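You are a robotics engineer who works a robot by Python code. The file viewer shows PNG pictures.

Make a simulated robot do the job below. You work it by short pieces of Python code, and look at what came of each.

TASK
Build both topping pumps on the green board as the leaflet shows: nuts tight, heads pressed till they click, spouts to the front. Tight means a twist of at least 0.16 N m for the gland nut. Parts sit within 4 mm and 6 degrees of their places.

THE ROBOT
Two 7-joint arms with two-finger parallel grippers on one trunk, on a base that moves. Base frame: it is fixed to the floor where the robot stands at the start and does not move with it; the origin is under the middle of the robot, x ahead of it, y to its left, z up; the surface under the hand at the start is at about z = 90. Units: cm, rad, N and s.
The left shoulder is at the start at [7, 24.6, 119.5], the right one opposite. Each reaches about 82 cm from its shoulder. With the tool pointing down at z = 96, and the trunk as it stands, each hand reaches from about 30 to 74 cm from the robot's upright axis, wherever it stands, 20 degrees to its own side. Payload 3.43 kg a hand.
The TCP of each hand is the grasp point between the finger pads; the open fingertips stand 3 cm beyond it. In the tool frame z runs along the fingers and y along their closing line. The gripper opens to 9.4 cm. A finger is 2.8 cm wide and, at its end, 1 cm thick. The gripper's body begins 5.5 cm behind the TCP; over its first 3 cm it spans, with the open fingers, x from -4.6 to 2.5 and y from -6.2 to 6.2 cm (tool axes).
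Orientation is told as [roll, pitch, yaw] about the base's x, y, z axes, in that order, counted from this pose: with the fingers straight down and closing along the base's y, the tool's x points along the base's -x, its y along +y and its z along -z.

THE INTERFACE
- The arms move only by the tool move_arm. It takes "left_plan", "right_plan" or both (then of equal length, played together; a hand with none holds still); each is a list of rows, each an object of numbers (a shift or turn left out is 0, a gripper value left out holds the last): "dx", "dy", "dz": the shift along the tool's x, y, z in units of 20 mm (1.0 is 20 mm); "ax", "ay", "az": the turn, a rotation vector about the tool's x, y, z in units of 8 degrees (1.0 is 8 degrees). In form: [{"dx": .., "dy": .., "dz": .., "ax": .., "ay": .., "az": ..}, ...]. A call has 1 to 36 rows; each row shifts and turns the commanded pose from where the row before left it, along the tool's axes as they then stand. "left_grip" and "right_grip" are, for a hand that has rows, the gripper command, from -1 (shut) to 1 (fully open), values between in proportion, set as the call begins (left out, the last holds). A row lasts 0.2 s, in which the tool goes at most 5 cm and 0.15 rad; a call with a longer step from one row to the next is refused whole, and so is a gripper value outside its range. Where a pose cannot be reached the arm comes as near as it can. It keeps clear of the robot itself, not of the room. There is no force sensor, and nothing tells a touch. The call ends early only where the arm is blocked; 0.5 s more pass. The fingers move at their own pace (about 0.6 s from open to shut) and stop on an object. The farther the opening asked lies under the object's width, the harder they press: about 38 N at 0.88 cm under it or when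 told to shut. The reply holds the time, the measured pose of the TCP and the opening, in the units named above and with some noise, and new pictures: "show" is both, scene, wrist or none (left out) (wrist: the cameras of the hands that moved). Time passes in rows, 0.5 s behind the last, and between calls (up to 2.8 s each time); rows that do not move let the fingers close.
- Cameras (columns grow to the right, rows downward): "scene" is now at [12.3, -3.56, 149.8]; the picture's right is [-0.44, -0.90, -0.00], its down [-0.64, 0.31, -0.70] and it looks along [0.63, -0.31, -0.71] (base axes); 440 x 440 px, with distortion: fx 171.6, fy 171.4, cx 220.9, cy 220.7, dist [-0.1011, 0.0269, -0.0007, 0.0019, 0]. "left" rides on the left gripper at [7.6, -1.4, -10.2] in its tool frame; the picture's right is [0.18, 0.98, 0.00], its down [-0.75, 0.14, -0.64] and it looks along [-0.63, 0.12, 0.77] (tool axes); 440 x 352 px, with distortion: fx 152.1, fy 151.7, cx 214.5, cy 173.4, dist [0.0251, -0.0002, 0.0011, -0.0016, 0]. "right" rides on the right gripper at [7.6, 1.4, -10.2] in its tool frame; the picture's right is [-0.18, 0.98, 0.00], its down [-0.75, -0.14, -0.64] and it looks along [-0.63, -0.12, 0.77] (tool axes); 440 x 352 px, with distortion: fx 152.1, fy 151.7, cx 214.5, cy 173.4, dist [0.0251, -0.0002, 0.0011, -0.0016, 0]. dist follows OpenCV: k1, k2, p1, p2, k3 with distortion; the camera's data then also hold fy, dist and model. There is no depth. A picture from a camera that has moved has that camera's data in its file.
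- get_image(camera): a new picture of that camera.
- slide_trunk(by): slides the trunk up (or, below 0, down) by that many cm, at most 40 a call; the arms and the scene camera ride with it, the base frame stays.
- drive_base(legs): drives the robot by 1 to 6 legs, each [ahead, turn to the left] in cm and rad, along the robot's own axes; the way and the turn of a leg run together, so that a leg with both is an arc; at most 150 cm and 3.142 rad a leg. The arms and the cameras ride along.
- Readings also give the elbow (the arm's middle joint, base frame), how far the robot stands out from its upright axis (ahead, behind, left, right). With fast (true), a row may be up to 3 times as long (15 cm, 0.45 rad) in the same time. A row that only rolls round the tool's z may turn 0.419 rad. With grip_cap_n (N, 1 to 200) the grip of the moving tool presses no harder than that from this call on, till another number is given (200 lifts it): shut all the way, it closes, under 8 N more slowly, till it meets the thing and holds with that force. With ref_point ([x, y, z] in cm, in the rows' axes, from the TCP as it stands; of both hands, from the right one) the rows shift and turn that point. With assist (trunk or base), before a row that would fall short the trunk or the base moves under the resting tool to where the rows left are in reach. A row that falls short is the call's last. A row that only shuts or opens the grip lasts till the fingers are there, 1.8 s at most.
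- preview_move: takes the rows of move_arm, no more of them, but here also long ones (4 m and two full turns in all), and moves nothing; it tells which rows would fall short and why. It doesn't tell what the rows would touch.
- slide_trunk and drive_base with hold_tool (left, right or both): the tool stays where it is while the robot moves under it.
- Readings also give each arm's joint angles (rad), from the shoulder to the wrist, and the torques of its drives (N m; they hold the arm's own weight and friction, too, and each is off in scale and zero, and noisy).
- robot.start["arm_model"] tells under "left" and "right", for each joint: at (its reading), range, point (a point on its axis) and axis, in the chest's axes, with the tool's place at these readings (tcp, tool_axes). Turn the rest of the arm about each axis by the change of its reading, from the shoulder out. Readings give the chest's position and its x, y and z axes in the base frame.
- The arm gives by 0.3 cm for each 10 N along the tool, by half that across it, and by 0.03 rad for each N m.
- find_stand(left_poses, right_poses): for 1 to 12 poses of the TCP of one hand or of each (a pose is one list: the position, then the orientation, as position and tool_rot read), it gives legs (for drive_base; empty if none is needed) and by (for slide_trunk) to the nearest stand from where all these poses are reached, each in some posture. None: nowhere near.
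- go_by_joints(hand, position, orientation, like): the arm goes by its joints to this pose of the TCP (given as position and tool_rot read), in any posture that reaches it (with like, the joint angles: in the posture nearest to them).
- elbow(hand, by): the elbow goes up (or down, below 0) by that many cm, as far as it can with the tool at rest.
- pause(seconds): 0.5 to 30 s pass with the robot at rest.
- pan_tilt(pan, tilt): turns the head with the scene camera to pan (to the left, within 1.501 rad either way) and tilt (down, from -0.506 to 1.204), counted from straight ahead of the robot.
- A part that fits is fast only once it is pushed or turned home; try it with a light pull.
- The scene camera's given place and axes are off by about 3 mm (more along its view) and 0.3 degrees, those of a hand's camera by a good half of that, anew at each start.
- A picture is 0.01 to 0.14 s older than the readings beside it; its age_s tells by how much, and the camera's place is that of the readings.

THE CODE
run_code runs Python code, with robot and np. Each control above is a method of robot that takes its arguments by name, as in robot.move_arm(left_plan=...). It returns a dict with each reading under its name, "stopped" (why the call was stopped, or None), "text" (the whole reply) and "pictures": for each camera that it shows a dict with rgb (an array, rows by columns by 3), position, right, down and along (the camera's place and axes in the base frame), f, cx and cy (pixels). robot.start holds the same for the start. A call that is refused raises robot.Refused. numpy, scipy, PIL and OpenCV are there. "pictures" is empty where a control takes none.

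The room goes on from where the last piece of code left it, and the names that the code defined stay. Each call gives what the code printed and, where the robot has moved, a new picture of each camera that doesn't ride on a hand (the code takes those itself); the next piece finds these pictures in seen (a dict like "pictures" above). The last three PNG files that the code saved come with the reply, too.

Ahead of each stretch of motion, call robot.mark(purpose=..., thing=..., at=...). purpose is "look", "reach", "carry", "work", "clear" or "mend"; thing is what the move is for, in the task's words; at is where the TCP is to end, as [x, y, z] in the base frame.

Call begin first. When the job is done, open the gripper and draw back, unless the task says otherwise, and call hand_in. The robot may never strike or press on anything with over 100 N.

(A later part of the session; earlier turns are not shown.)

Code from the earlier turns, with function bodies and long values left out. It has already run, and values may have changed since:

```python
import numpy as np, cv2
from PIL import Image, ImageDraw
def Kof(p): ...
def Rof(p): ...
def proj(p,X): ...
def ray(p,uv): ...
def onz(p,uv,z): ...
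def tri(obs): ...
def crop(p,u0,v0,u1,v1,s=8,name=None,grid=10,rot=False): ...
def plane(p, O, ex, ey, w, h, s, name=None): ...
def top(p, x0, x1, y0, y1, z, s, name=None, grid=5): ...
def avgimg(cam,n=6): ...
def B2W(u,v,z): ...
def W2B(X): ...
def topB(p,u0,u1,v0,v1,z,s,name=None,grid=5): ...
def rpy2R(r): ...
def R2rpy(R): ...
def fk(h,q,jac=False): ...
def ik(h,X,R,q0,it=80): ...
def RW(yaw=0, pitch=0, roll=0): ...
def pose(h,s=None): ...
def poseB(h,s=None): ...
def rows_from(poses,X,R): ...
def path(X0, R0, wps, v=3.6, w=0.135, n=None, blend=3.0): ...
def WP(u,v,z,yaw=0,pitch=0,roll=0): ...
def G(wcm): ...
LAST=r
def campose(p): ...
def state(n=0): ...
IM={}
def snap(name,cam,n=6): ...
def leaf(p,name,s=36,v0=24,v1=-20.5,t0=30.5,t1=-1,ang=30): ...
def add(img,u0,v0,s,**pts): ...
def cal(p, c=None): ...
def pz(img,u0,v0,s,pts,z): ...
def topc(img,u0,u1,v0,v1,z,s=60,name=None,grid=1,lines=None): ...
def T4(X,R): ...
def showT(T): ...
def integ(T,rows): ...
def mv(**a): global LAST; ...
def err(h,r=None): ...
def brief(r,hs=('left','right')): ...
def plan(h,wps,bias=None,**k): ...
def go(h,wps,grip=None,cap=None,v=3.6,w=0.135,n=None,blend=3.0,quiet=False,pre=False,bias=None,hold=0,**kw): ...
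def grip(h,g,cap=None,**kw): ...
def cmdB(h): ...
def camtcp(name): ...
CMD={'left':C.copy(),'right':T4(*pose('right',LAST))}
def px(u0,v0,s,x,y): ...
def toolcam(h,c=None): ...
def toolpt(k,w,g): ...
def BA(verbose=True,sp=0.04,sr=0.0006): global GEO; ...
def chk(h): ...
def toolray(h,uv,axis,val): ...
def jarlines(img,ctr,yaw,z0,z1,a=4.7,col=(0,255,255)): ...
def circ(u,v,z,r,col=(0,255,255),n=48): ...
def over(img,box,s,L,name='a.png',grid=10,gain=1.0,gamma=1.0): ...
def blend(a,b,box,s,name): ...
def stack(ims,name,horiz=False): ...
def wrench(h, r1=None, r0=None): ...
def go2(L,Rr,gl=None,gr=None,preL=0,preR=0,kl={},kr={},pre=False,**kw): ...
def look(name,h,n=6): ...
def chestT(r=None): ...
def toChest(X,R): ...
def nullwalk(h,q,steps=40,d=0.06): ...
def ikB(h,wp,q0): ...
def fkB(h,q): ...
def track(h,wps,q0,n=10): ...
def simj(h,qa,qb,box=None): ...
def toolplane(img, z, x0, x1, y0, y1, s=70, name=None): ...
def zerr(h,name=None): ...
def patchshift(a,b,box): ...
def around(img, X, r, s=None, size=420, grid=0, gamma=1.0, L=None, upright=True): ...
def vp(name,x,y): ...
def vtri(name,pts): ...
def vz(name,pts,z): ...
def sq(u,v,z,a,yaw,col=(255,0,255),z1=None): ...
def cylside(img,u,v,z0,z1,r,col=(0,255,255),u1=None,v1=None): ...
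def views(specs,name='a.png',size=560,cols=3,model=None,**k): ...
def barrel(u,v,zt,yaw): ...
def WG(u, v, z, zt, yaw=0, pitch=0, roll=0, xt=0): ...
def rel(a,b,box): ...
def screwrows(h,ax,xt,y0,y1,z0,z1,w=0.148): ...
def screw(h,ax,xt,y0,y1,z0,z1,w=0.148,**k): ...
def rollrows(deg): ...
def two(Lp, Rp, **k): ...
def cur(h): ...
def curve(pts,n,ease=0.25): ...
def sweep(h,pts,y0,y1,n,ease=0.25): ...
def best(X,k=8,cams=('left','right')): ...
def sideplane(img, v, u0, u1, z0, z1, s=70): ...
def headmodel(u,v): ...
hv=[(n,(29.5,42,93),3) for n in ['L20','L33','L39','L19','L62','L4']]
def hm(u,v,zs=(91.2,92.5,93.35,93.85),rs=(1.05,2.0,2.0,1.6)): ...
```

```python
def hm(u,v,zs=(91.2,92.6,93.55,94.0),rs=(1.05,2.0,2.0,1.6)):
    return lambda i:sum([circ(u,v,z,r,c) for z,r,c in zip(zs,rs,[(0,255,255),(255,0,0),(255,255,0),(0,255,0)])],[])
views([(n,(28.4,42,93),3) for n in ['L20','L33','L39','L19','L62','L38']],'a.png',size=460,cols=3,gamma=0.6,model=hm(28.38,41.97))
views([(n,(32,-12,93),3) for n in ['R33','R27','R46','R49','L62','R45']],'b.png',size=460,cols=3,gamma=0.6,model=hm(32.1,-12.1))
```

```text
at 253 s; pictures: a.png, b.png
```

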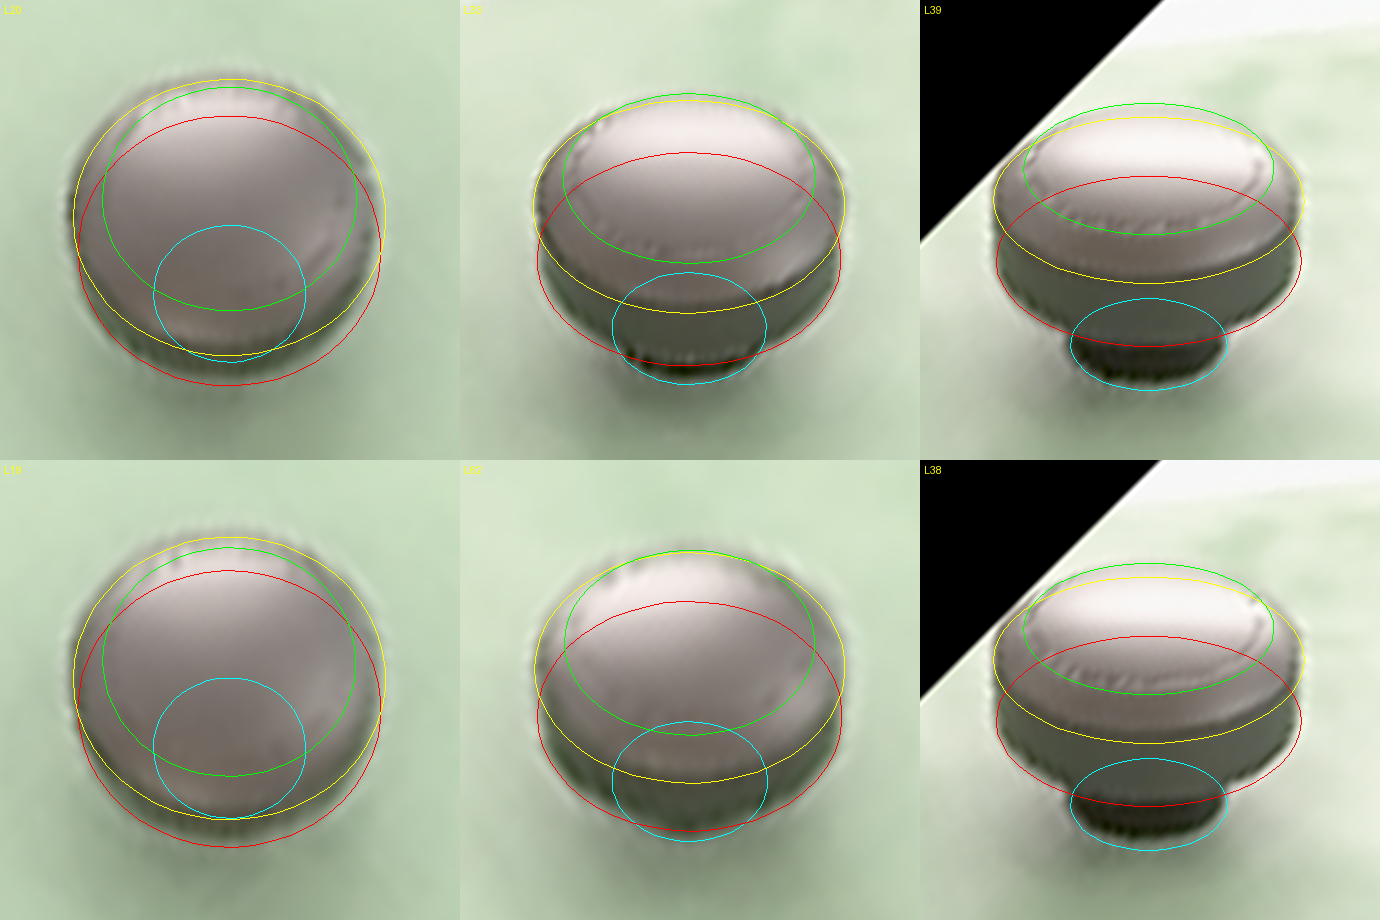

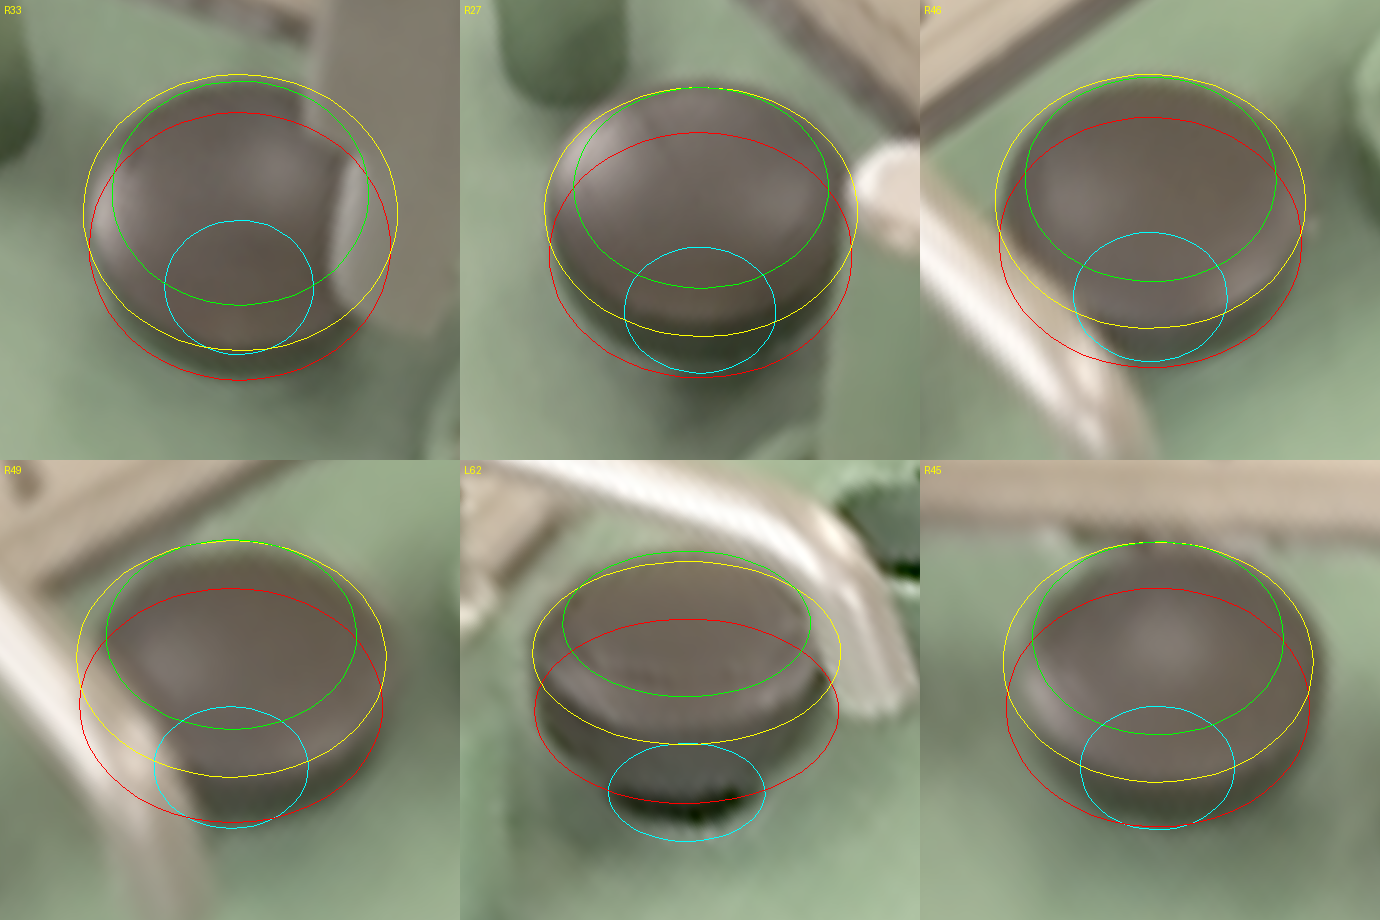

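```python
for p in (10,-10):
    R=RW(115,p,0); top=W2B(B2W(0,0,0)-R[:,2]*10)-W2B(B2W(0,0,0)); print(p,np.round(top,2))
def corners(P):
    X,R=P; out={}
    for nm,q in dict(b1=(-4.6,6.2,-5.5),b2=(-4.6,-6.2,-5.5),b3=(2.5,6.2,-5.5),b4=(2.5,-6.2,-5.5),mid=(-4.6,0,-5.5),mid2=(-4.6,0,-9.5),cam=(7.6,1.4,-10.2),tip1=(1.4,0,3),tip2=(-1.4,0,3)).items():
        out[nm]=np.round(W2B(X+R@np.array(q)),1).tolist()
    return out
topc('R8',12,30,-24,-8,92.45,40,'a.png')
topc('R45',12,30,-24,-8,92.45,40,'b.png')
print(corners(WG(20.65,-15.3,91.85,2.75,115,10)));print(corners(WG(20.65,-15.3,91.85,2.75,115,-10)))
```

```text
10 [-1.74  0.    9.85]
-10 [ 1.74 -0.    9.85]
{'b1': [11.8, -13.8, 98.7], 'b2': [22.8, -8.5, 100.6], 'b3': [14.7, -20.2, 99.2], 'b4': [25.8, -14.9, 101.1], 'mid': [17.3, -11.1, 99.6], 'mid2': [16.6, -11.1, 103.6], 'cam': [20.3, -22.8, 104.9], 'tip1': [21.3, -16.6, 91.7], 'tip2': [20.1, -14.0, 91.5]}
{'b1': [14.6, -13.8, 101.3], 'b2': [25.7, -8.5, 99.3], 'b3': [17.6, -20.2, 100.8], 'b4': [28.7, -14.9, 98.8], 'mid': [20.2, -11.1, 100.3], 'mid2': [20.9, -11.1, 104.3], 'cam': [24.8, -22.8, 104.3], 'tip1': [21.2, -16.6, 91.5], 'tip2': [20.0, -14.0, 91.7]}
at 253 s; pictures: a.png, b.png
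```

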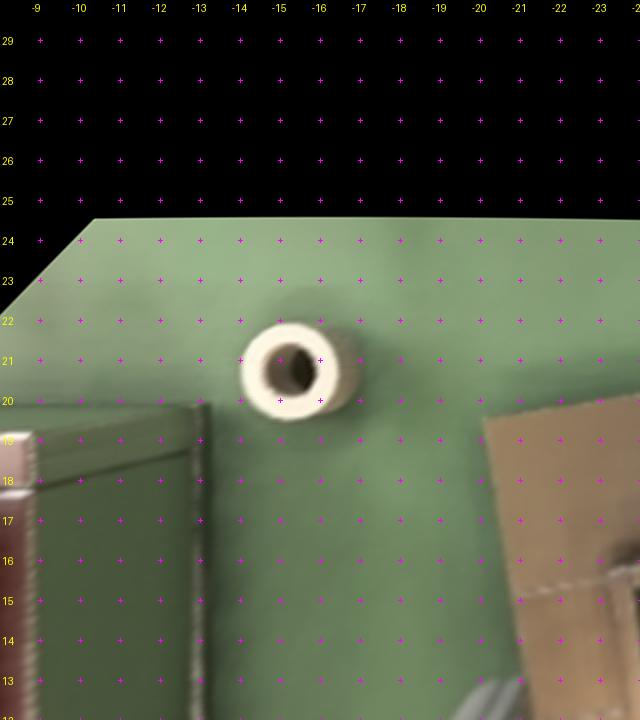

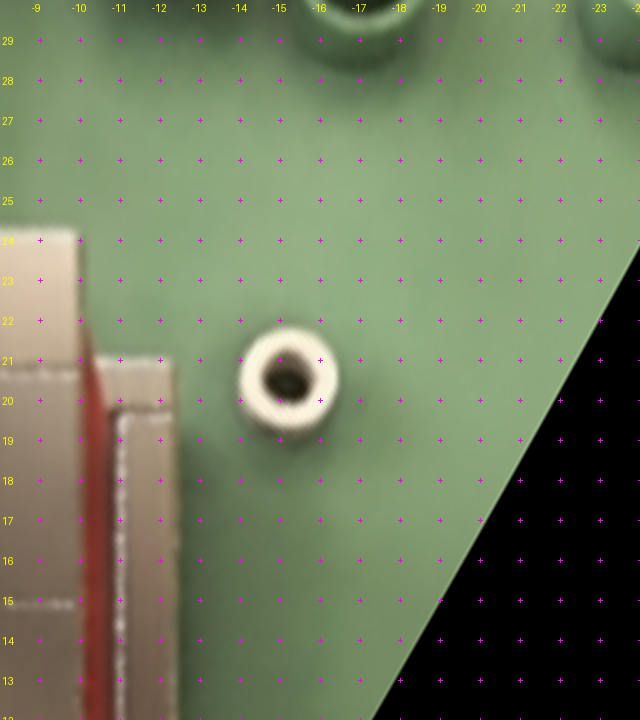

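```python
from scipy.spatial.transform import Rotation as Rot_
def WL(u,v,z,zt,yaw=0,lean=0,xt=0,yt=0):
    R=RW(yaw,0,0)@Rot_.from_euler('y',-lean,degrees=True).as_matrix()
    return (B2W(u,v,z)-R@np.array([xt,yt,zt]),R)
print(corners(WL(20.68,-15.27,91.85,2.75,115,11)))
def sweepL(h,pts,y0,y1,n,zt=0,l0=0,l1=0,ease=0.25,yw=None,lw=None):
    T=CMD[h]; p0=W2B(T[:3,3]+T[:3,:3]@np.array([0,0,zt]))
    C=curve([p0]+list(pts),n,ease); t=np.arange(1,n+1)/n
    ty=t if yw is None else np.clip((t-yw[0])/(yw[1]-yw[0]),0,1)
    tl=t if lw is None else np.clip((t-lw[0])/(lw[1]-lw[0]),0,1)
    return [WL(*c,zt,y0+(y1-y0)*a,l0+(l1-l0)*b) for c,a,b in zip(C,ty,tl)]
def prev(Lp,Rp):
    a={}
    for h,P in (('left',Lp),('right',Rp)):
        if P is not None:
            T=CMD[h]; a[h+'_plan']=rows_from(P,T[:3,3],T[:3,:3])
            m=np.array([[r.get(k,0) for k in ('dx','dy','dz','ax','ay','az')] for r in a[h+'_plan']])
            print(h,len(m),'max step %.2f cm %.3f rad'%(np.linalg.norm(m[:,:3],axis=1).max()*2,np.radians(np.linalg.norm(m[:,3:],axis=1).max()*8)))
    n=max(len(v) for v in a.values())
    for kk in a: a[kk]=a[kk]+[{}]*(n-len(a[kk]))
    print(robot.preview_move(**a)['text'][:500])
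Rp=[cur('right')]*2+sweepL('right',[(15.0,-6.42,110.5),(15.4,-7.2,112.6),(19,-14,111),(21.6,-17.2,104),(21.05,-16.1,96.0)],-73,115,24,zt=2.75,l1=11,yw=(0,0.93),lw=(0.4,0.93))
for P in Rp[::2]+Rp[-1:]: 
    c=corners(P); print(np.round(W2B(P[0]),1),c['b1'],c['mid'],c['b2'],c['cam'],c['tip1'])
Lp=[cur('left')]*8+sweepL('left',[(28,9,108.5),(30.6,1.0,104),(30.83,0.05,97.8)],-10,0,18,yw=(0,0.6))
prev(Lp,Rp)
```

```text
{'b1': [13.8, -15.2, 100.8], 'b2': [25.1, -10.0, 100.8], 'b3': [16.8, -21.5, 99.5], 'b4': [28.0, -16.3, 99.5], 'mid': [19.4, -12.6, 100.8], 'mid2': [19.8, -13.3, 104.8], 'cam': [23.6, -24.9, 103.1], 'tip1': [21.2, -16.5, 91.3], 'tip2': [20.1, -14.0, 91.9]}
[ 15.   -6.4 108.3] [22.3, -9.0, 113.8] [16.3, -10.8, 113.8] [10.4, -12.6, 113.8] [14.1, 1.3, 118.5] [14.6, -5.1, 105.3]
[ 15.   -6.4 109.3] [22.6, -7.9, 114.8] [17.0, -10.6, 114.8] [11.4, -13.2, 114.8] [13.0, 1.0, 119.5] [14.4, -5.2, 106.3]
[ 15.   -6.4 111.4] [22.7, -5.7, 116.9] [18.1, -9.8, 116.9] [13.5, -14.0, 116.9] [10.9, 0.1, 121.6] [14.1, -5.4, 108.4]
[ 15.   -6.5 113.7] [22.1, -3.5, 119.2] [19.0, -8.8, 119.2] [15.8, -14.1, 119.2] [9.2, -1.4, 123.9] [13.8, -5.7, 110.7]
[ 15.6  -7.6 115.3] [21.6, -2.7, 120.8] [20.1, -8.7, 120.8] [18.6, -14.7, 120.8] [8.6, -4.4, 125.5] [14.2, -7.3, 112.3]
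[ 16.9 -10.2 114.9] [21.2, -3.8, 120.4] [21.5, -10.0, 120.4] [21.8, -16.2, 120.4] [9.2, -9.2, 125.1] [15.5, -10.3, 111.9]
[ 18.5 -13.3 114.1] [20.6, -6.0, 119.7] [22.7, -11.8, 119.7] [24.8, -17.6, 119.7] [10.7, -14.6, 124.1] [17.2, -13.8, 111.1]
[ 19.8 -15.3 112.5] [19.6, -7.7, 118.2] [23.3, -12.7, 118.2] [27.0, -17.7, 118.2] [12.4, -19.0, 122.3] [18.8, -16.0, 109.4]
[ 21.  -16.9 109.5] [18.5, -9.8, 115.4] [23.5, -13.5, 115.4] [28.4, -17.2, 115.4] [14.9, -22.8, 119.1] [20.3, -17.8, 106.4]
[ 21.5 -17.5 106.6] [17.0, -11.7, 112.6] [22.8, -13.8, 112.6] [28.7, -15.9, 112.6] [17.2, -25.2, 115.9] [21.1, -18.5, 103.4]
[ 21.6 -17.5 104.1] [15.6, -13.4, 110.2] [21.8, -13.8, 110.2] [27.9, -14.1, 110.2] [19.7, -26.4, 113.1] [21.5, -18.5, 100.9]
[ 21.6 -17.4 101.8] [14.7, -15.4, 108.0] [20.7, -13.9, 108.0] [26.7, -12.4, 108.0] [22.4, -26.7, 110.6] [21.8, -18.2, 98.6]
[ 21.4 -16.9  99.7] [14.4, -16.4, 106.0] [20.0, -13.8, 106.0] [25.6, -11.2, 106.0] [24.2, -26.0, 108.3] [21.8, -17.7, 96.5]
[ 21.3 -16.6  98.7] [14.2, -16.1, 105.0] [19.8, -13.4, 105.0] [25.4, -10.8, 105.0] [24.0, -25.7, 107.3] [21.6, -17.3, 95.5]
left 26 max step 2.29 cm 0.016 rad
right 26 max step 1.86 cm 0.148 rad
every row is in reach
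at 253 s; pictures: scene
```

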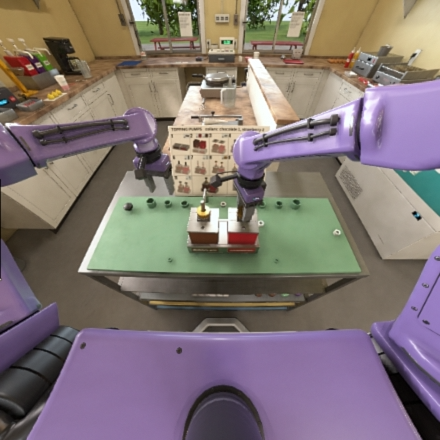

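```python
robot.mark(purpose='reach',thing='collars (one for each hand)',at=list(map(float,WL(20.68,-15.27,91.85,2.75,115,11)[0])))
r=two(Lp,Rp,left_grip=G(4.4),right_grip=G(5.3)); brief(r)
look('L63','left'); look('R52','right')
stack([topc('L63',26,36,-5,5,92.45,60),topc('R52',16,26,-20,-10,92.45,60)],'a.png',True)
stack([crop(IM[n],100,30,340,230,3) for n in ['L63','R52']],'b.png',True)
```

```text
left [30.7   0.12 97.52] [ 0.02 -0.11  0.17] w 4.46 | meas-cmd [-0.13  0.07 -0.28] [0.17 0.11 0.02] | q [ 1.8  -0.19  0.78  0.66 -0.3  -1.54  1.08]
right [ 21.37 -16.59  98.74] [115.47  -4.68  10.03] w 5.35 | meas-cmd [ 0.1  -0.02  0.04] [ 0.08 -0.03  0.06] | q [ 1.94  0.71  1.02  1.62 -0.7  -1.42 -0.86]
L63 cam-tcp [30.83  0.09 97.71] [-0.11 -0.18  0.12] cam-cmd [ 0.    0.04 -0.09] [-0.11 -0.18  0.12]
R52 cam-tcp [ 21.31 -16.53  98.74] [115.43  -4.62  10.09] cam-cmd [0.04 0.05 0.04] [0.02 0.08 0.13]
at 260 s; pictures: scene, a.png, b.png
```

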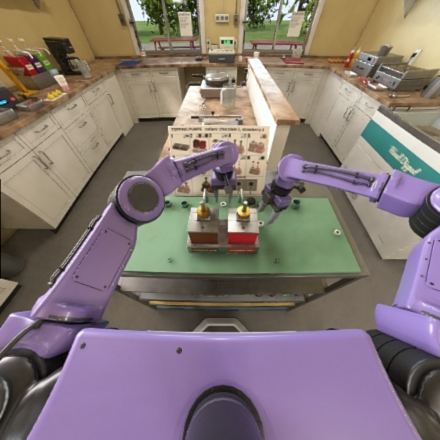

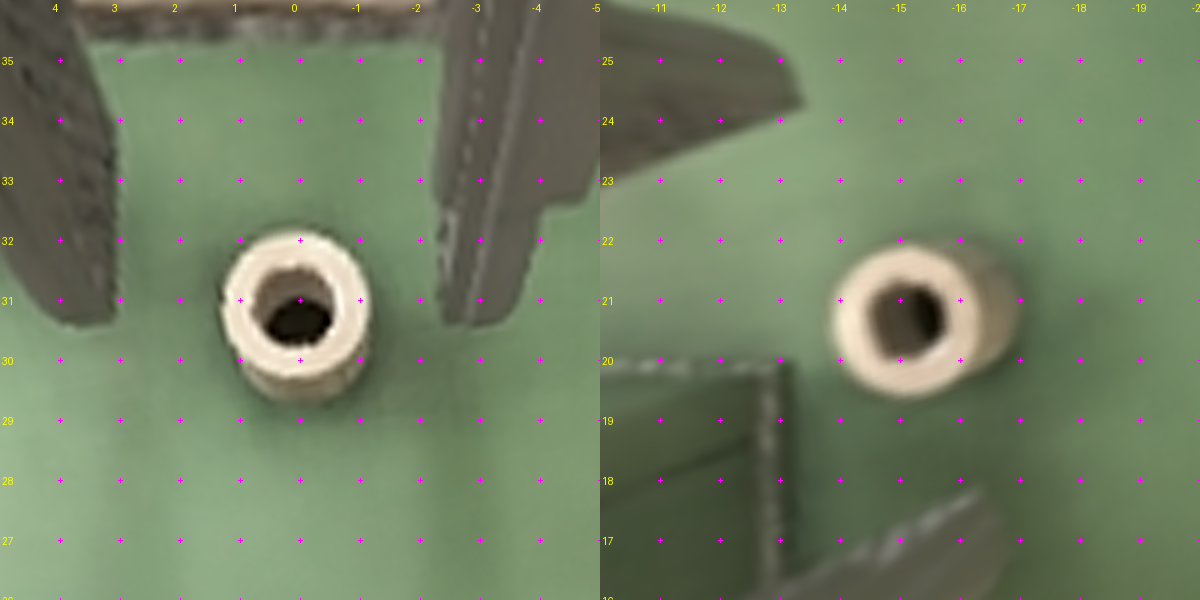

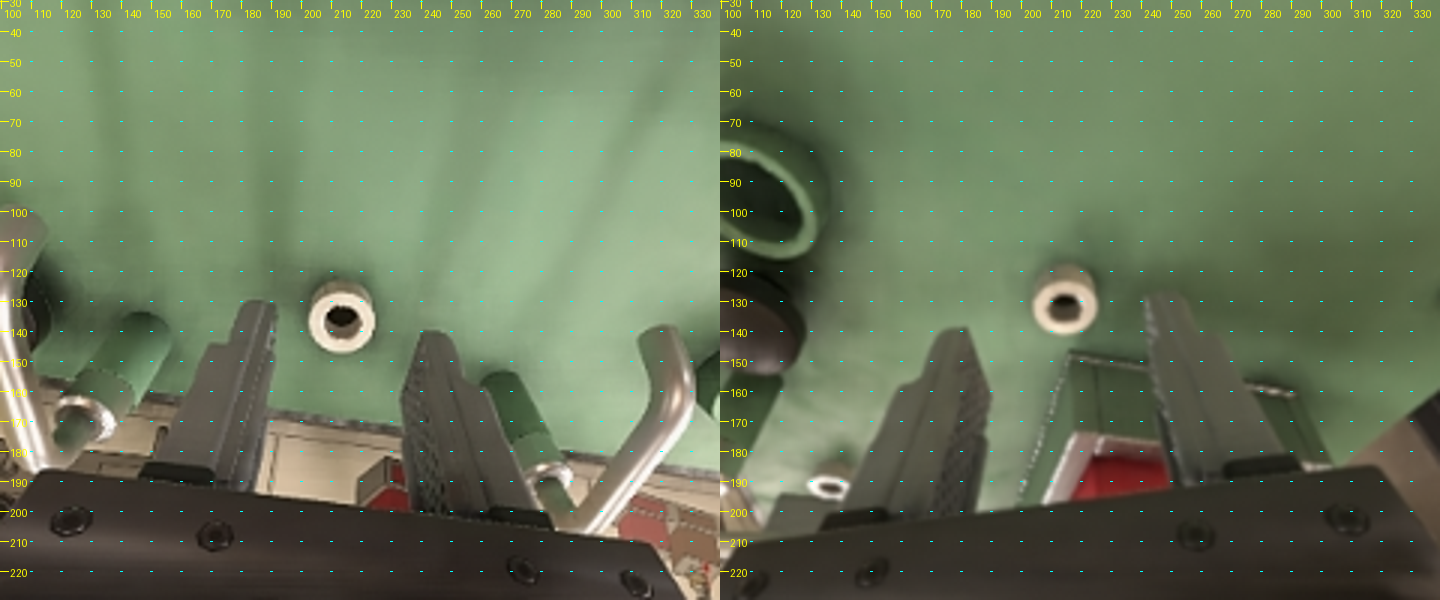

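```python
def segdist(A,B,P):
    t=np.clip((P-A)@(B-A)/((B-A)@(B-A)),0,1); return np.linalg.norm(A+t*(B-A)-P)
E=W2B(np.array(LAST['left_elbow'])); Wr=np.array([30.85,0.05,94.5+19]); print(E,segdist(Wr,E-[0,0,2],np.array([15,6.5,111])))
E2=W2B(np.array(LAST['right_elbow'])); print(E2)
Lp=sweepL('left',[(30.88,0.02,94.58)],0,0,5)
Rp=sweepL('right',[(20.64,-15.22,91.95)],115,115,5,zt=2.75,l0=11,l1=11)
if segdist(Wr,E-[0,0,2],np.array([15,6.5,111]))>6.5:
    r=two(Lp,Rp); brief(r)
    look('L64','left'); look('R53','right')
    stack([crop(IM[n],160,90,270,200,6) for n in ['L64','R53']],'b.png',True)
    stack([topc('L64',26,36,-5,5,92.5,60),topc('R53',16,26,-20,-10,92.5,60)],'a.png',True)
```

```text
[  3.14286451  17.7000594  123.44      ] 7.086949275709311
[ -1.19618163 -41.27492156 126.57      ]
left [30.91  0.12 94.52] [-0.1  -0.23  0.06] w 4.46 | meas-cmd [ 0.03  0.1  -0.06] [ 0.06  0.23 -0.1 ] | q [ 1.73 -0.21  0.76  0.63 -0.32 -1.5   1.05]
right [ 20.97 -15.57  94.63] [115.45  -4.58  10.08] w 5.35 | meas-cmd [ 0.11  0.13 -0.02] [ 0.12 -0.13  0.03] | q [ 1.86  0.68  1.01  1.62 -0.78 -1.33 -0.87]
L64 cam-tcp [30.91  0.04 94.58] [-0.04 -0.25  0.1 ] cam-cmd [0.03 0.02 0.  ] [-0.04 -0.25  0.1 ]
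R53 cam-tcp [ 20.85 -15.64  94.82] [115.23  -4.43   9.98] cam-cmd [-0.01  0.06  0.17] [-0.18  0.27  0.02]
at 261 s; pictures: scene, b.png, a.png
```

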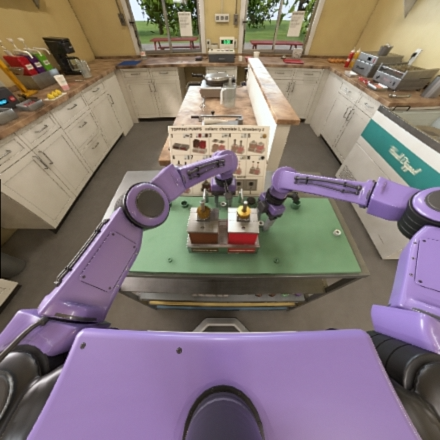

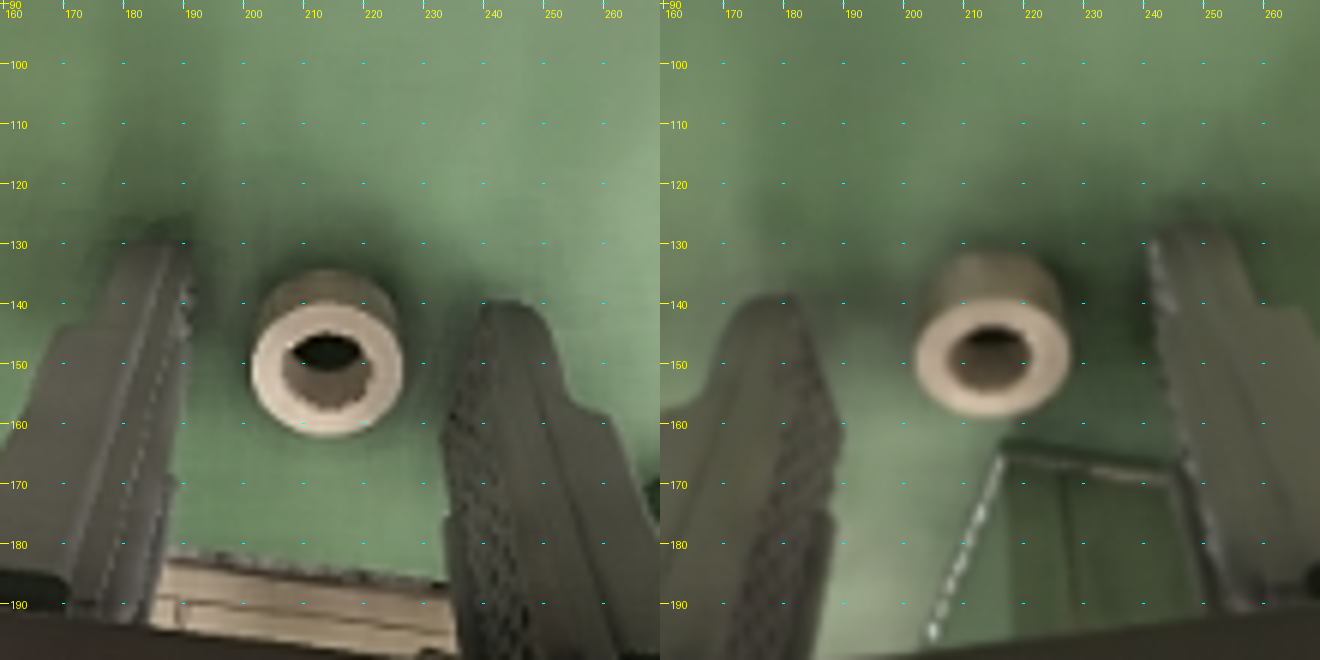

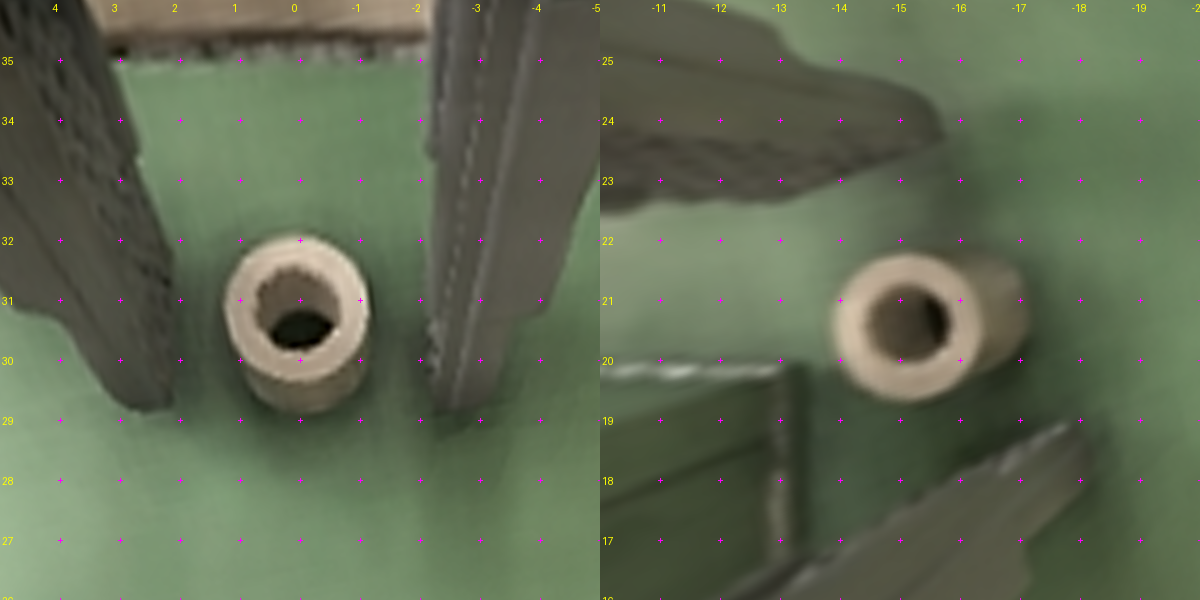

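```python
r=mv(left_plan=[{},{},{},{},{}],right_plan=[dict(dz=0.05,dy=0.04),{},{},{},{}],left_grip=-1,right_grip=-1,grip_cap_n=12); brief(r)
look('L65','left'); look('R54','right')
stack([crop(IM[n],160,90,270,200,6) for n in ['L65','R54']],'b.png',True)
stack([topc('L65',28,34,-3,3,92.5,100),topc('R54',17.5,23.5,-18,-12,92.5,100)],'a.png',True)
```

```text
left [30.93  0.1  94.51] [-0.1  -0.23  0.17] w 2.34 | meas-cmd [ 0.05  0.08 -0.07] [ 0.17  0.23 -0.1 ] | q [ 1.73 -0.21  0.76  0.62 -0.32 -1.5   1.05]
right [ 20.84 -15.7   94.7 ] [115.47  -4.68  10.03] w 3.22 | meas-cmd [0.06 0.02 0.15] [ 0.08 -0.03  0.06] | q [ 1.86  0.69  1.01  1.63 -0.78 -1.33 -0.87]
L65 cam-tcp [30.86  0.02 94.59] [-0.03 -0.28  0.19] cam-cmd [-0.02  0.    0.01] [-0.03 -0.28  0.19]
R54 cam-tcp [ 20.83 -15.62  94.64] [115.46  -4.58  10.04] cam-cmd [0.05 0.09 0.09] [0.05 0.12 0.08]
at 263 s; pictures: scene, b.png, a.png
```

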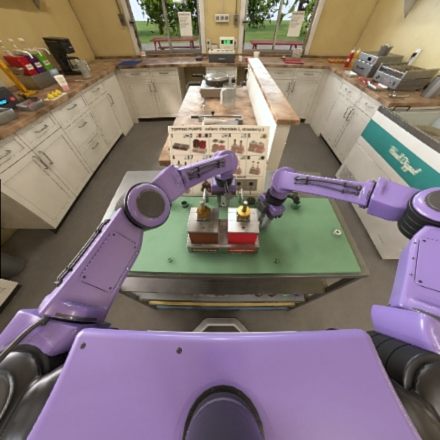

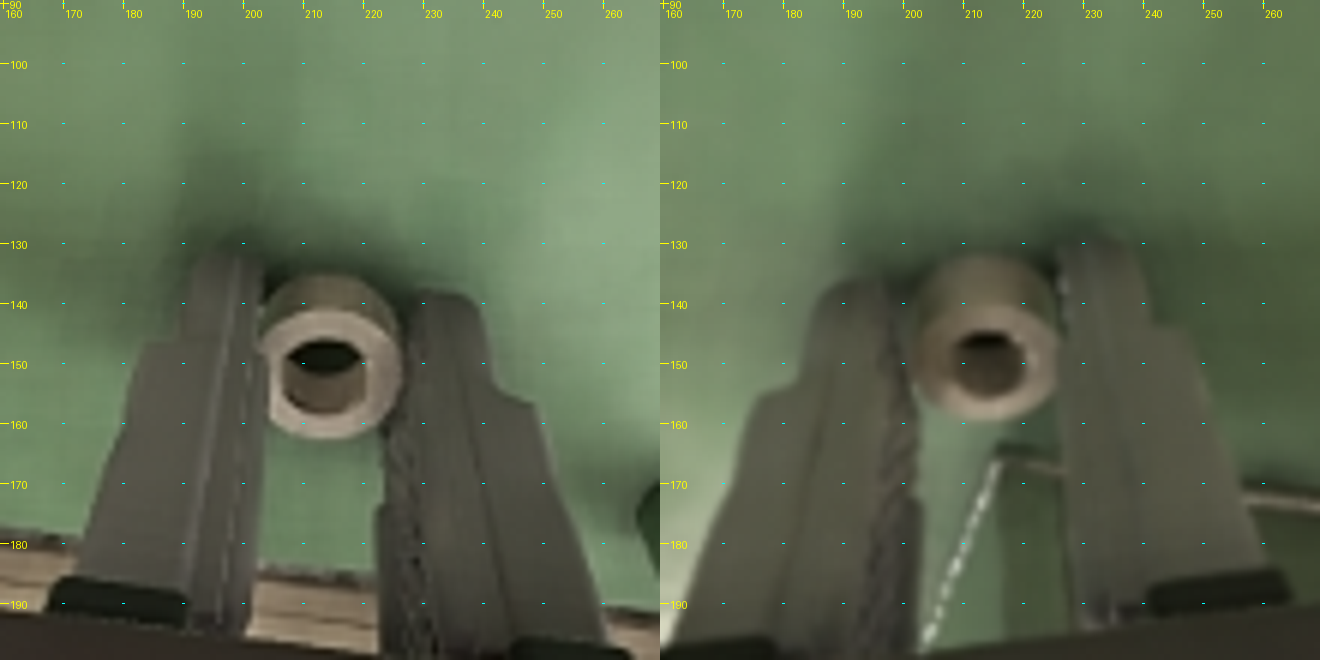

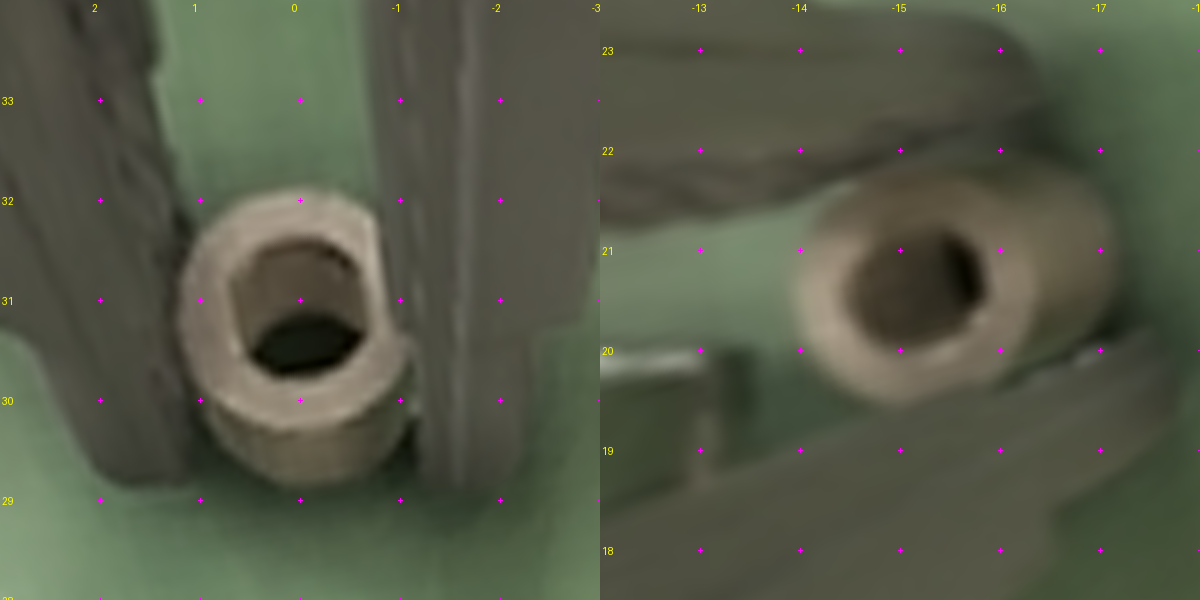

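```python
def intool(img,P):
    # board point -> tool coords by the picture's own camera pose
    c=cal(img); tc=toolcam(IM[img]['cam'])
    A=np.array([c['right'],c['down'],c['along']]); B=np.array([tc['right'],tc['down'],tc['along']])
    return np.array(tc['position'])+B.T@(A@(B2W(*P)-c['position']))
colL=intool('L65',(30.92,0.01,92.5)); colR=intool('R54',(20.6,-15.15,92.5)); print(colL,colR)
robot.mark(purpose='carry',thing='collar for the chocolate pump',at=list(map(float,WP(14.9,6.42,110.3)[0])))
Lp=sweepL('left',[(30.7,0.05,101),(28,1.5,110),(21,4.6,117),(14.9,6.42,117.8)],0,0,14)
for P in Lp: print(np.round(W2B(P[0]),1),end=' ')
r=two(Lp,None); brief(r)
look('L66','left')
stack([topc('L66',12,18,3.5,9.5,110.95,100),topc('L66',12,18,3.5,9.5,106.95,100)],'a.png',True)
stack([crop(IM[n],160,90,270,200,6) for n in ['L65','L66']],'b.png',True)
```

```text
[-0.0663122  -0.01443841  2.08598347] [-0.10546177  0.01145607  2.19567148]
[30.9  0.  96.4] [30.8  0.  98.3] [ 30.7   0.  100.3] [ 30.5   0.1 102.6] [ 29.9   0.5 105.2] [ 29.    1.  107.9] [ 27.8   1.6 110.3] [ 26.3   2.4 112.8] [ 24.3   3.2 115. ] [ 22.3   4.1 116.5] [ 20.4   4.8 117.1] [ 18.6   5.4 117.5] [ 16.7   5.9 117.7] [ 14.9   6.4 117.8] left [ 14.74   6.5  117.83] [-0.1  -0.06  0.06] w 2.26 | meas-cmd [-0.16  0.08  0.03] [ 0.06  0.06 -0.1 ] | q [ 2.52  0.3   0.92  1.64 -0.19 -1.63  1.4 ]
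right [ 20.85 -15.56  94.69] [115.47  -4.68  10.03] w 2.29 | meas-cmd [0.07 0.15 0.14] [ 0.08 -0.03  0.06] | q [ 1.86  0.68  1.01  1.62 -0.78 -1.33 -0.87]
L66 cam-tcp [ 14.93   6.38 117.82] [-0.08 -0.04  0.14] cam-cmd [ 0.03 -0.04  0.02] [-0.08 -0.04  0.14]
at 267 s; pictures: scene, a.png, b.png
```

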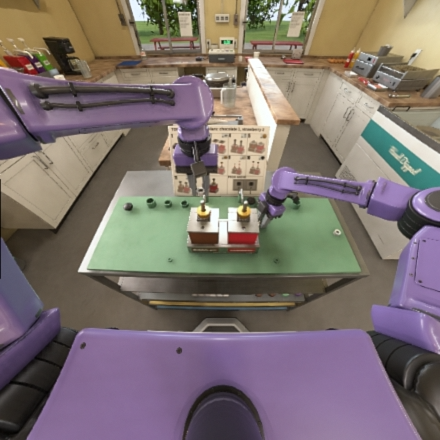

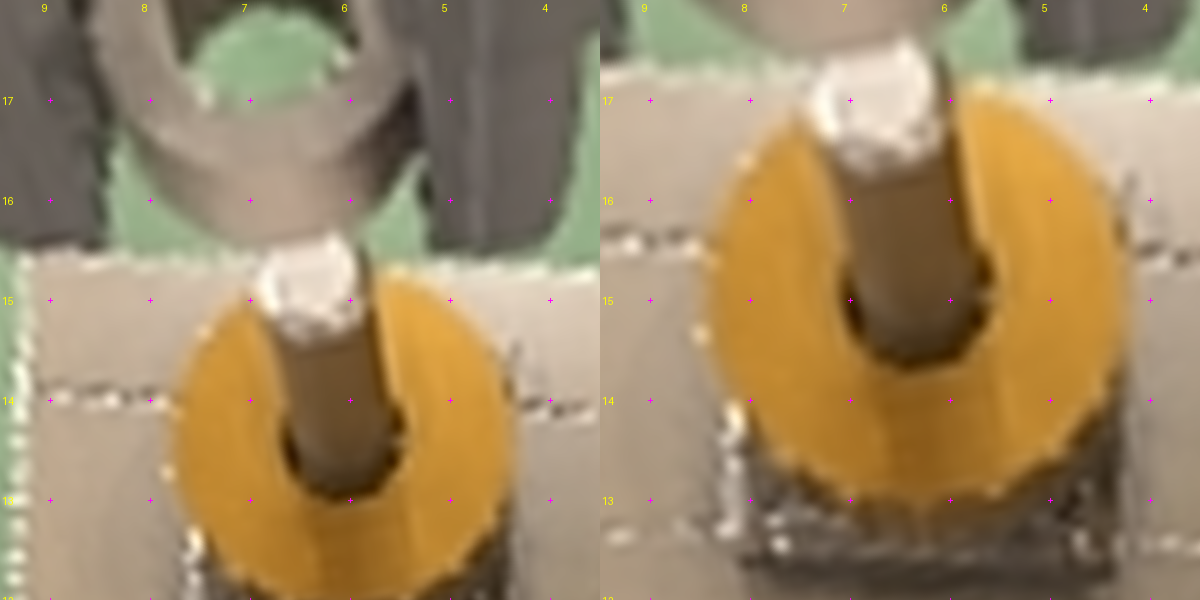

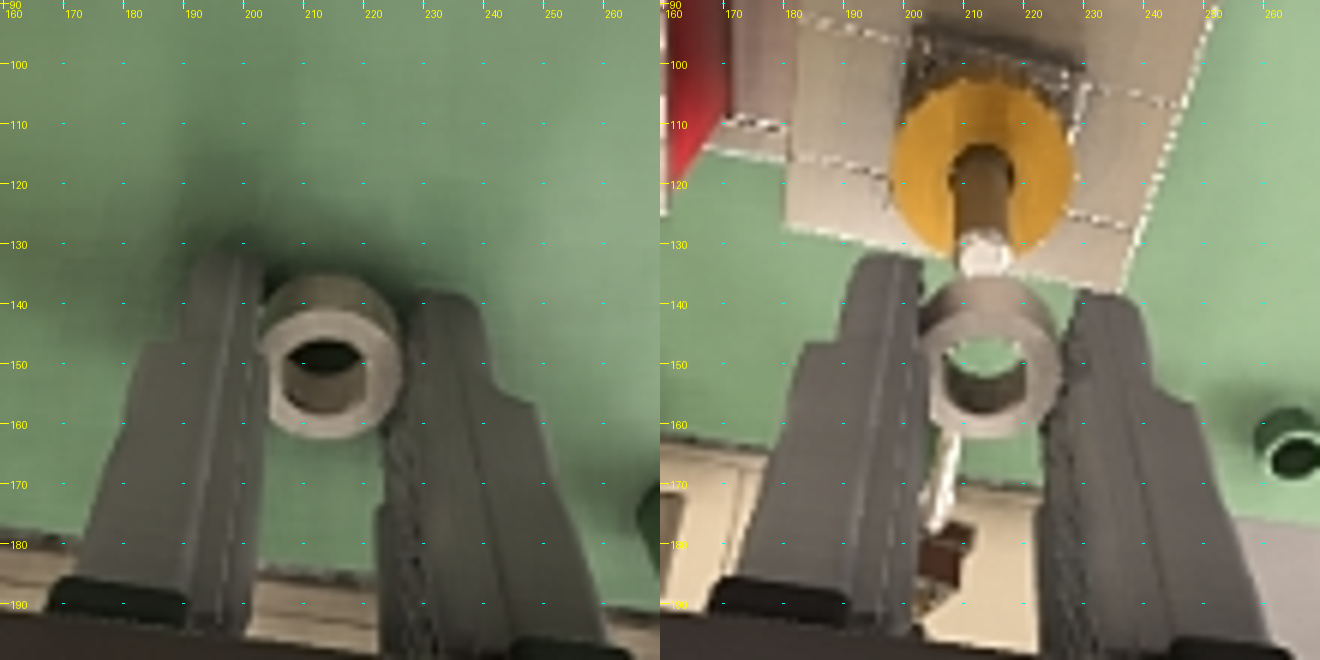

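```python
r0L=dict(LAST)
Lp=sweepL('left',[(14.96,6.42,115.0),(14.96,6.42,113.2)],0,0,6,ease=0)
r=two(Lp,None); brief(r,('left',)); print(wrench('left',LAST,r0L))
look('L67','left')
stack([crop(IM[n],160,90,270,200,6) for n in ['L66','L67']],'b.png',True)
```

```text
left [ 14.99   6.53 113.1 ] [ 0.02 -0.23  0.17] w 2.26 | meas-cmd [ 0.03  0.11 -0.1 ] [0.17 0.23 0.02] | q [ 2.46  0.3   0.9   1.7  -0.3  -1.5   1.38]
(array([1.9, 0. , 1.3]), array([0.16, 0.63, 0.04]))
L67 cam-tcp [ 15.15   6.38 113.1 ] [-0.09 -0.22  0.26] cam-cmd [ 0.19 -0.04 -0.1 ] [-0.09 -0.22  0.26]
at 268 s; pictures: scene, b.png
```

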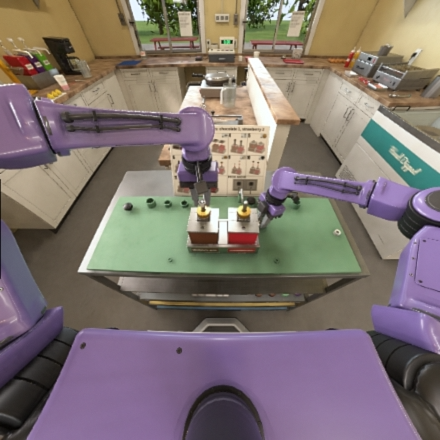

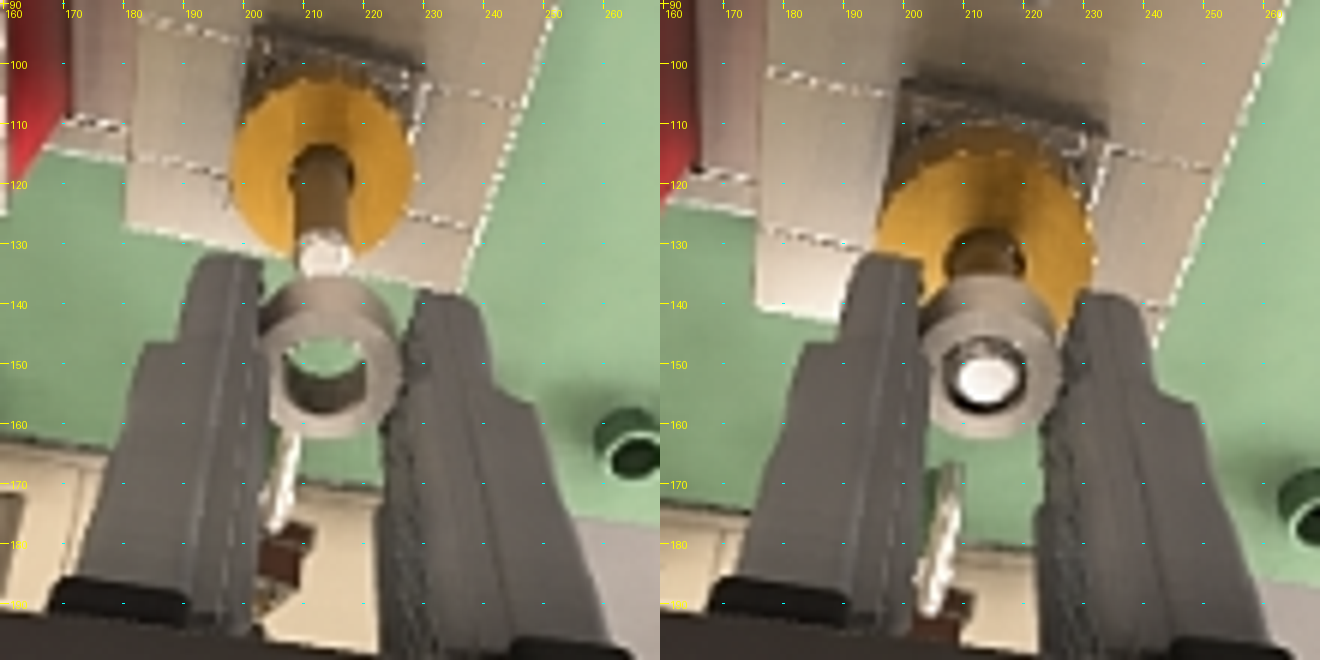

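```python
r0L=dict(LAST)
Lp=sweepL('left',[(14.9,6.41,110.3)],0,0,5,ease=0.2)
r=two(Lp,None); brief(r,('left',)); print(wrench('left',LAST,r0L))
look('L68','left')
views([('L68',(15,6.4,108.5),4)],'a.png',size=700,cols=1,model=lambda i:circ(15.05,6.38,106.95,2.1)+circ(15.05,6.38,106.95,1.23,(255,0,0))+circ(15.05,6.38,110.95,0.45,(255,0,0)))
```

```text
left [ 14.88   6.47 110.33] [-0.1  -0.23  0.17] w 2.26 | meas-cmd [-0.02  0.06  0.03] [ 0.17  0.23 -0.1 ] | q [ 2.43  0.3   0.87  1.74 -0.36 -1.42  1.37]
(array([ 0.8, -0.1,  2.1]), array([0.03, 0.07, 0.04]))
L68 cam-tcp [ 14.9    6.3  110.43] [-0.06 -0.23  0.27] cam-cmd [ 0.   -0.11  0.13] [-0.06 -0.23  0.27]
at 270 s; pictures: scene, a.png
```

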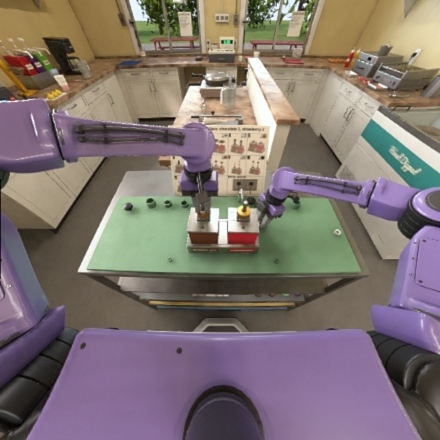

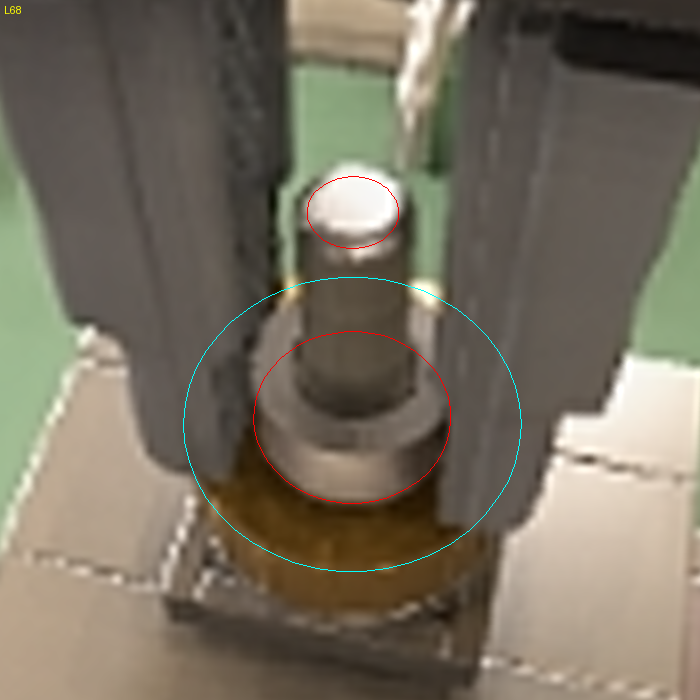

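```python
robot.mark(purpose='carry',thing='first collar for the strawberry pump',at=list(map(float,WL(15.04,-6.51,108.2,2.2,115,11)[0])))
Lp=[cur('left')]*2+sweepL('left',[(14.9,6.42,113),(15.6,8,115.8),(20,20,114),(26.5,38,105),(28.4,42,98.6)],0,0,18)
Rp=sweepL('right',[(21.3,-16.6,100),(21.0,-16.2,107),(18.5,-11.5,114),(15.04,-6.51,115.0)],115,115,20,zt=2.2,l0=11,l1=11)
for P in Rp[::2]+Rp[-1:]: 
    c=corners(P); print(np.round(W2B(P[0]),1),c['b1'],c['mid'],c['b2'],c['tip2'])
for P in Lp[:10]: print(np.round(W2B(P[0]),1),end=' ')
prev(Lp,Rp)
```

```text
[ 21.  -16.   95.6] [13.9, -15.5, 101.9] [19.5, -12.9, 101.9] [25.1, -10.3, 101.9] [20.1, -14.2, 93.0]
[ 21.2 -16.5  98. ] [14.2, -16.0, 104.3] [19.8, -13.4, 104.3] [25.4, -10.8, 104.3] [20.4, -14.8, 95.3]
[ 21.4 -16.9 100.7] [14.4, -16.4, 107.0] [20.0, -13.8, 107.0] [25.6, -11.2, 107.0] [20.6, -15.2, 98.0]
[ 21.5 -17.  103.9] [14.4, -16.4, 110.2] [20.0, -13.8, 110.2] [25.6, -11.2, 110.2] [20.6, -15.2, 101.2]
[ 21.3 -16.7 107.5] [14.2, -16.2, 113.8] [19.8, -13.6, 113.8] [25.5, -11.0, 113.8] [20.5, -15.0, 104.8]
[ 20.9 -16.1 111. ] [13.8, -15.6, 117.3] [19.4, -13.0, 117.3] [25.1, -10.3, 117.3] [20.1, -14.3, 108.3]
[ 19.9 -14.1 114.3] [12.8, -13.6, 120.6] [18.4, -11.0, 120.6] [24.1, -8.4, 120.6] [19.1, -12.4, 111.6]
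[ 18.7 -11.9 116.1] [11.6, -11.4, 122.4] [17.2, -8.8, 122.4] [22.9, -6.2, 122.4] [17.9, -10.2, 113.5]
[ 17.4  -9.9 116.8] [10.3, -9.4, 123.1] [15.9, -6.8, 123.1] [21.6, -4.2, 123.1] [16.6, -8.2, 114.1]
[ 16.   -7.9 117.1] [8.9, -7.4, 123.4] [14.5, -4.8, 123.4] [20.1, -2.1, 123.4] [15.1, -6.1, 114.4]
[ 15.2  -6.9 117.2] [8.1, -6.4, 123.4] [13.8, -3.7, 123.4] [19.4, -1.1, 123.4] [14.4, -5.1, 114.5]
[ 14.9   6.4 110.3] [ 14.9   6.4 110.3] [ 14.9   6.4 112.3] [ 15.1   6.8 114.5] [ 15.7   8.2 115.8] [ 16.4  10.  115.7] [ 17.3  12.5 115.4] [ 18.4  15.4 114.9] [ 19.5  18.6 114.3] [ 20.6  21.5 113.6] left 20 max step 3.47 cm 0.000 rad
right 20 max step 2.02 cm 0.000 rad
every row is in reach
at 270 s; pictures: scene
```

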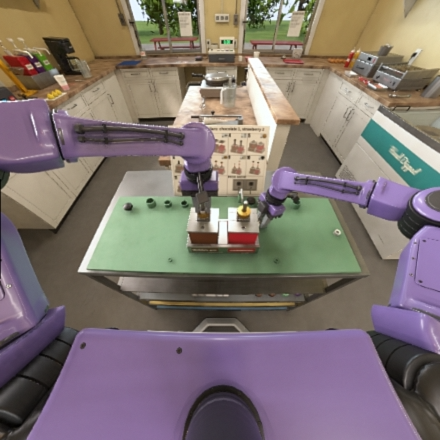

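```python
r=two(Lp,Rp,left_grip=G(5.9)); brief(r)
look('L69','left'); look('R55','right')
stack([topc('R55',12,18,-9.5,-3.5,111.0,100),topc('R55',12,18,-9.5,-3.5,107.0,100)],'a.png',True)
stack([crop(IM[n],160,90,270,200,6) for n in ['R54','R55']],'b.png',True)
stack([topc('L69',25,32,38.5,45.5,93.65,90),around('R55',(15,6.4,108),4,size=630)],'c.png',True)
```

```text
left [28.29 41.97 98.45] [-0.1  -0.11  0.06] w 5.89 | meas-cmd [-0.11 -0.03 -0.15] [ 0.06  0.11 -0.1 ] | q [ 2.01  0.76  0.7   1.14 -0.6  -1.47  0.56]
right [ 15.34  -6.78 117.22] [115.47  -4.68  10.03] w 2.29 | meas-cmd [0.12 0.11 0.06] [ 0.08 -0.03  0.06] | q [ 2.3   0.54  1.14  1.67 -0.28 -1.7  -0.52]
L69 cam-tcp [28.36 41.95 98.55] [-0.02 -0.19  0.01] cam-cmd [-0.04 -0.05 -0.05] [-0.02 -0.19  0.01]
R55 cam-tcp [ 15.2   -6.78 117.33] [115.41  -4.5   10.  ] cam-cmd [-0.02  0.11  0.17] [0.   0.2  0.04]
at 274 s; pictures: scene, a.png, b.png, c.png
```

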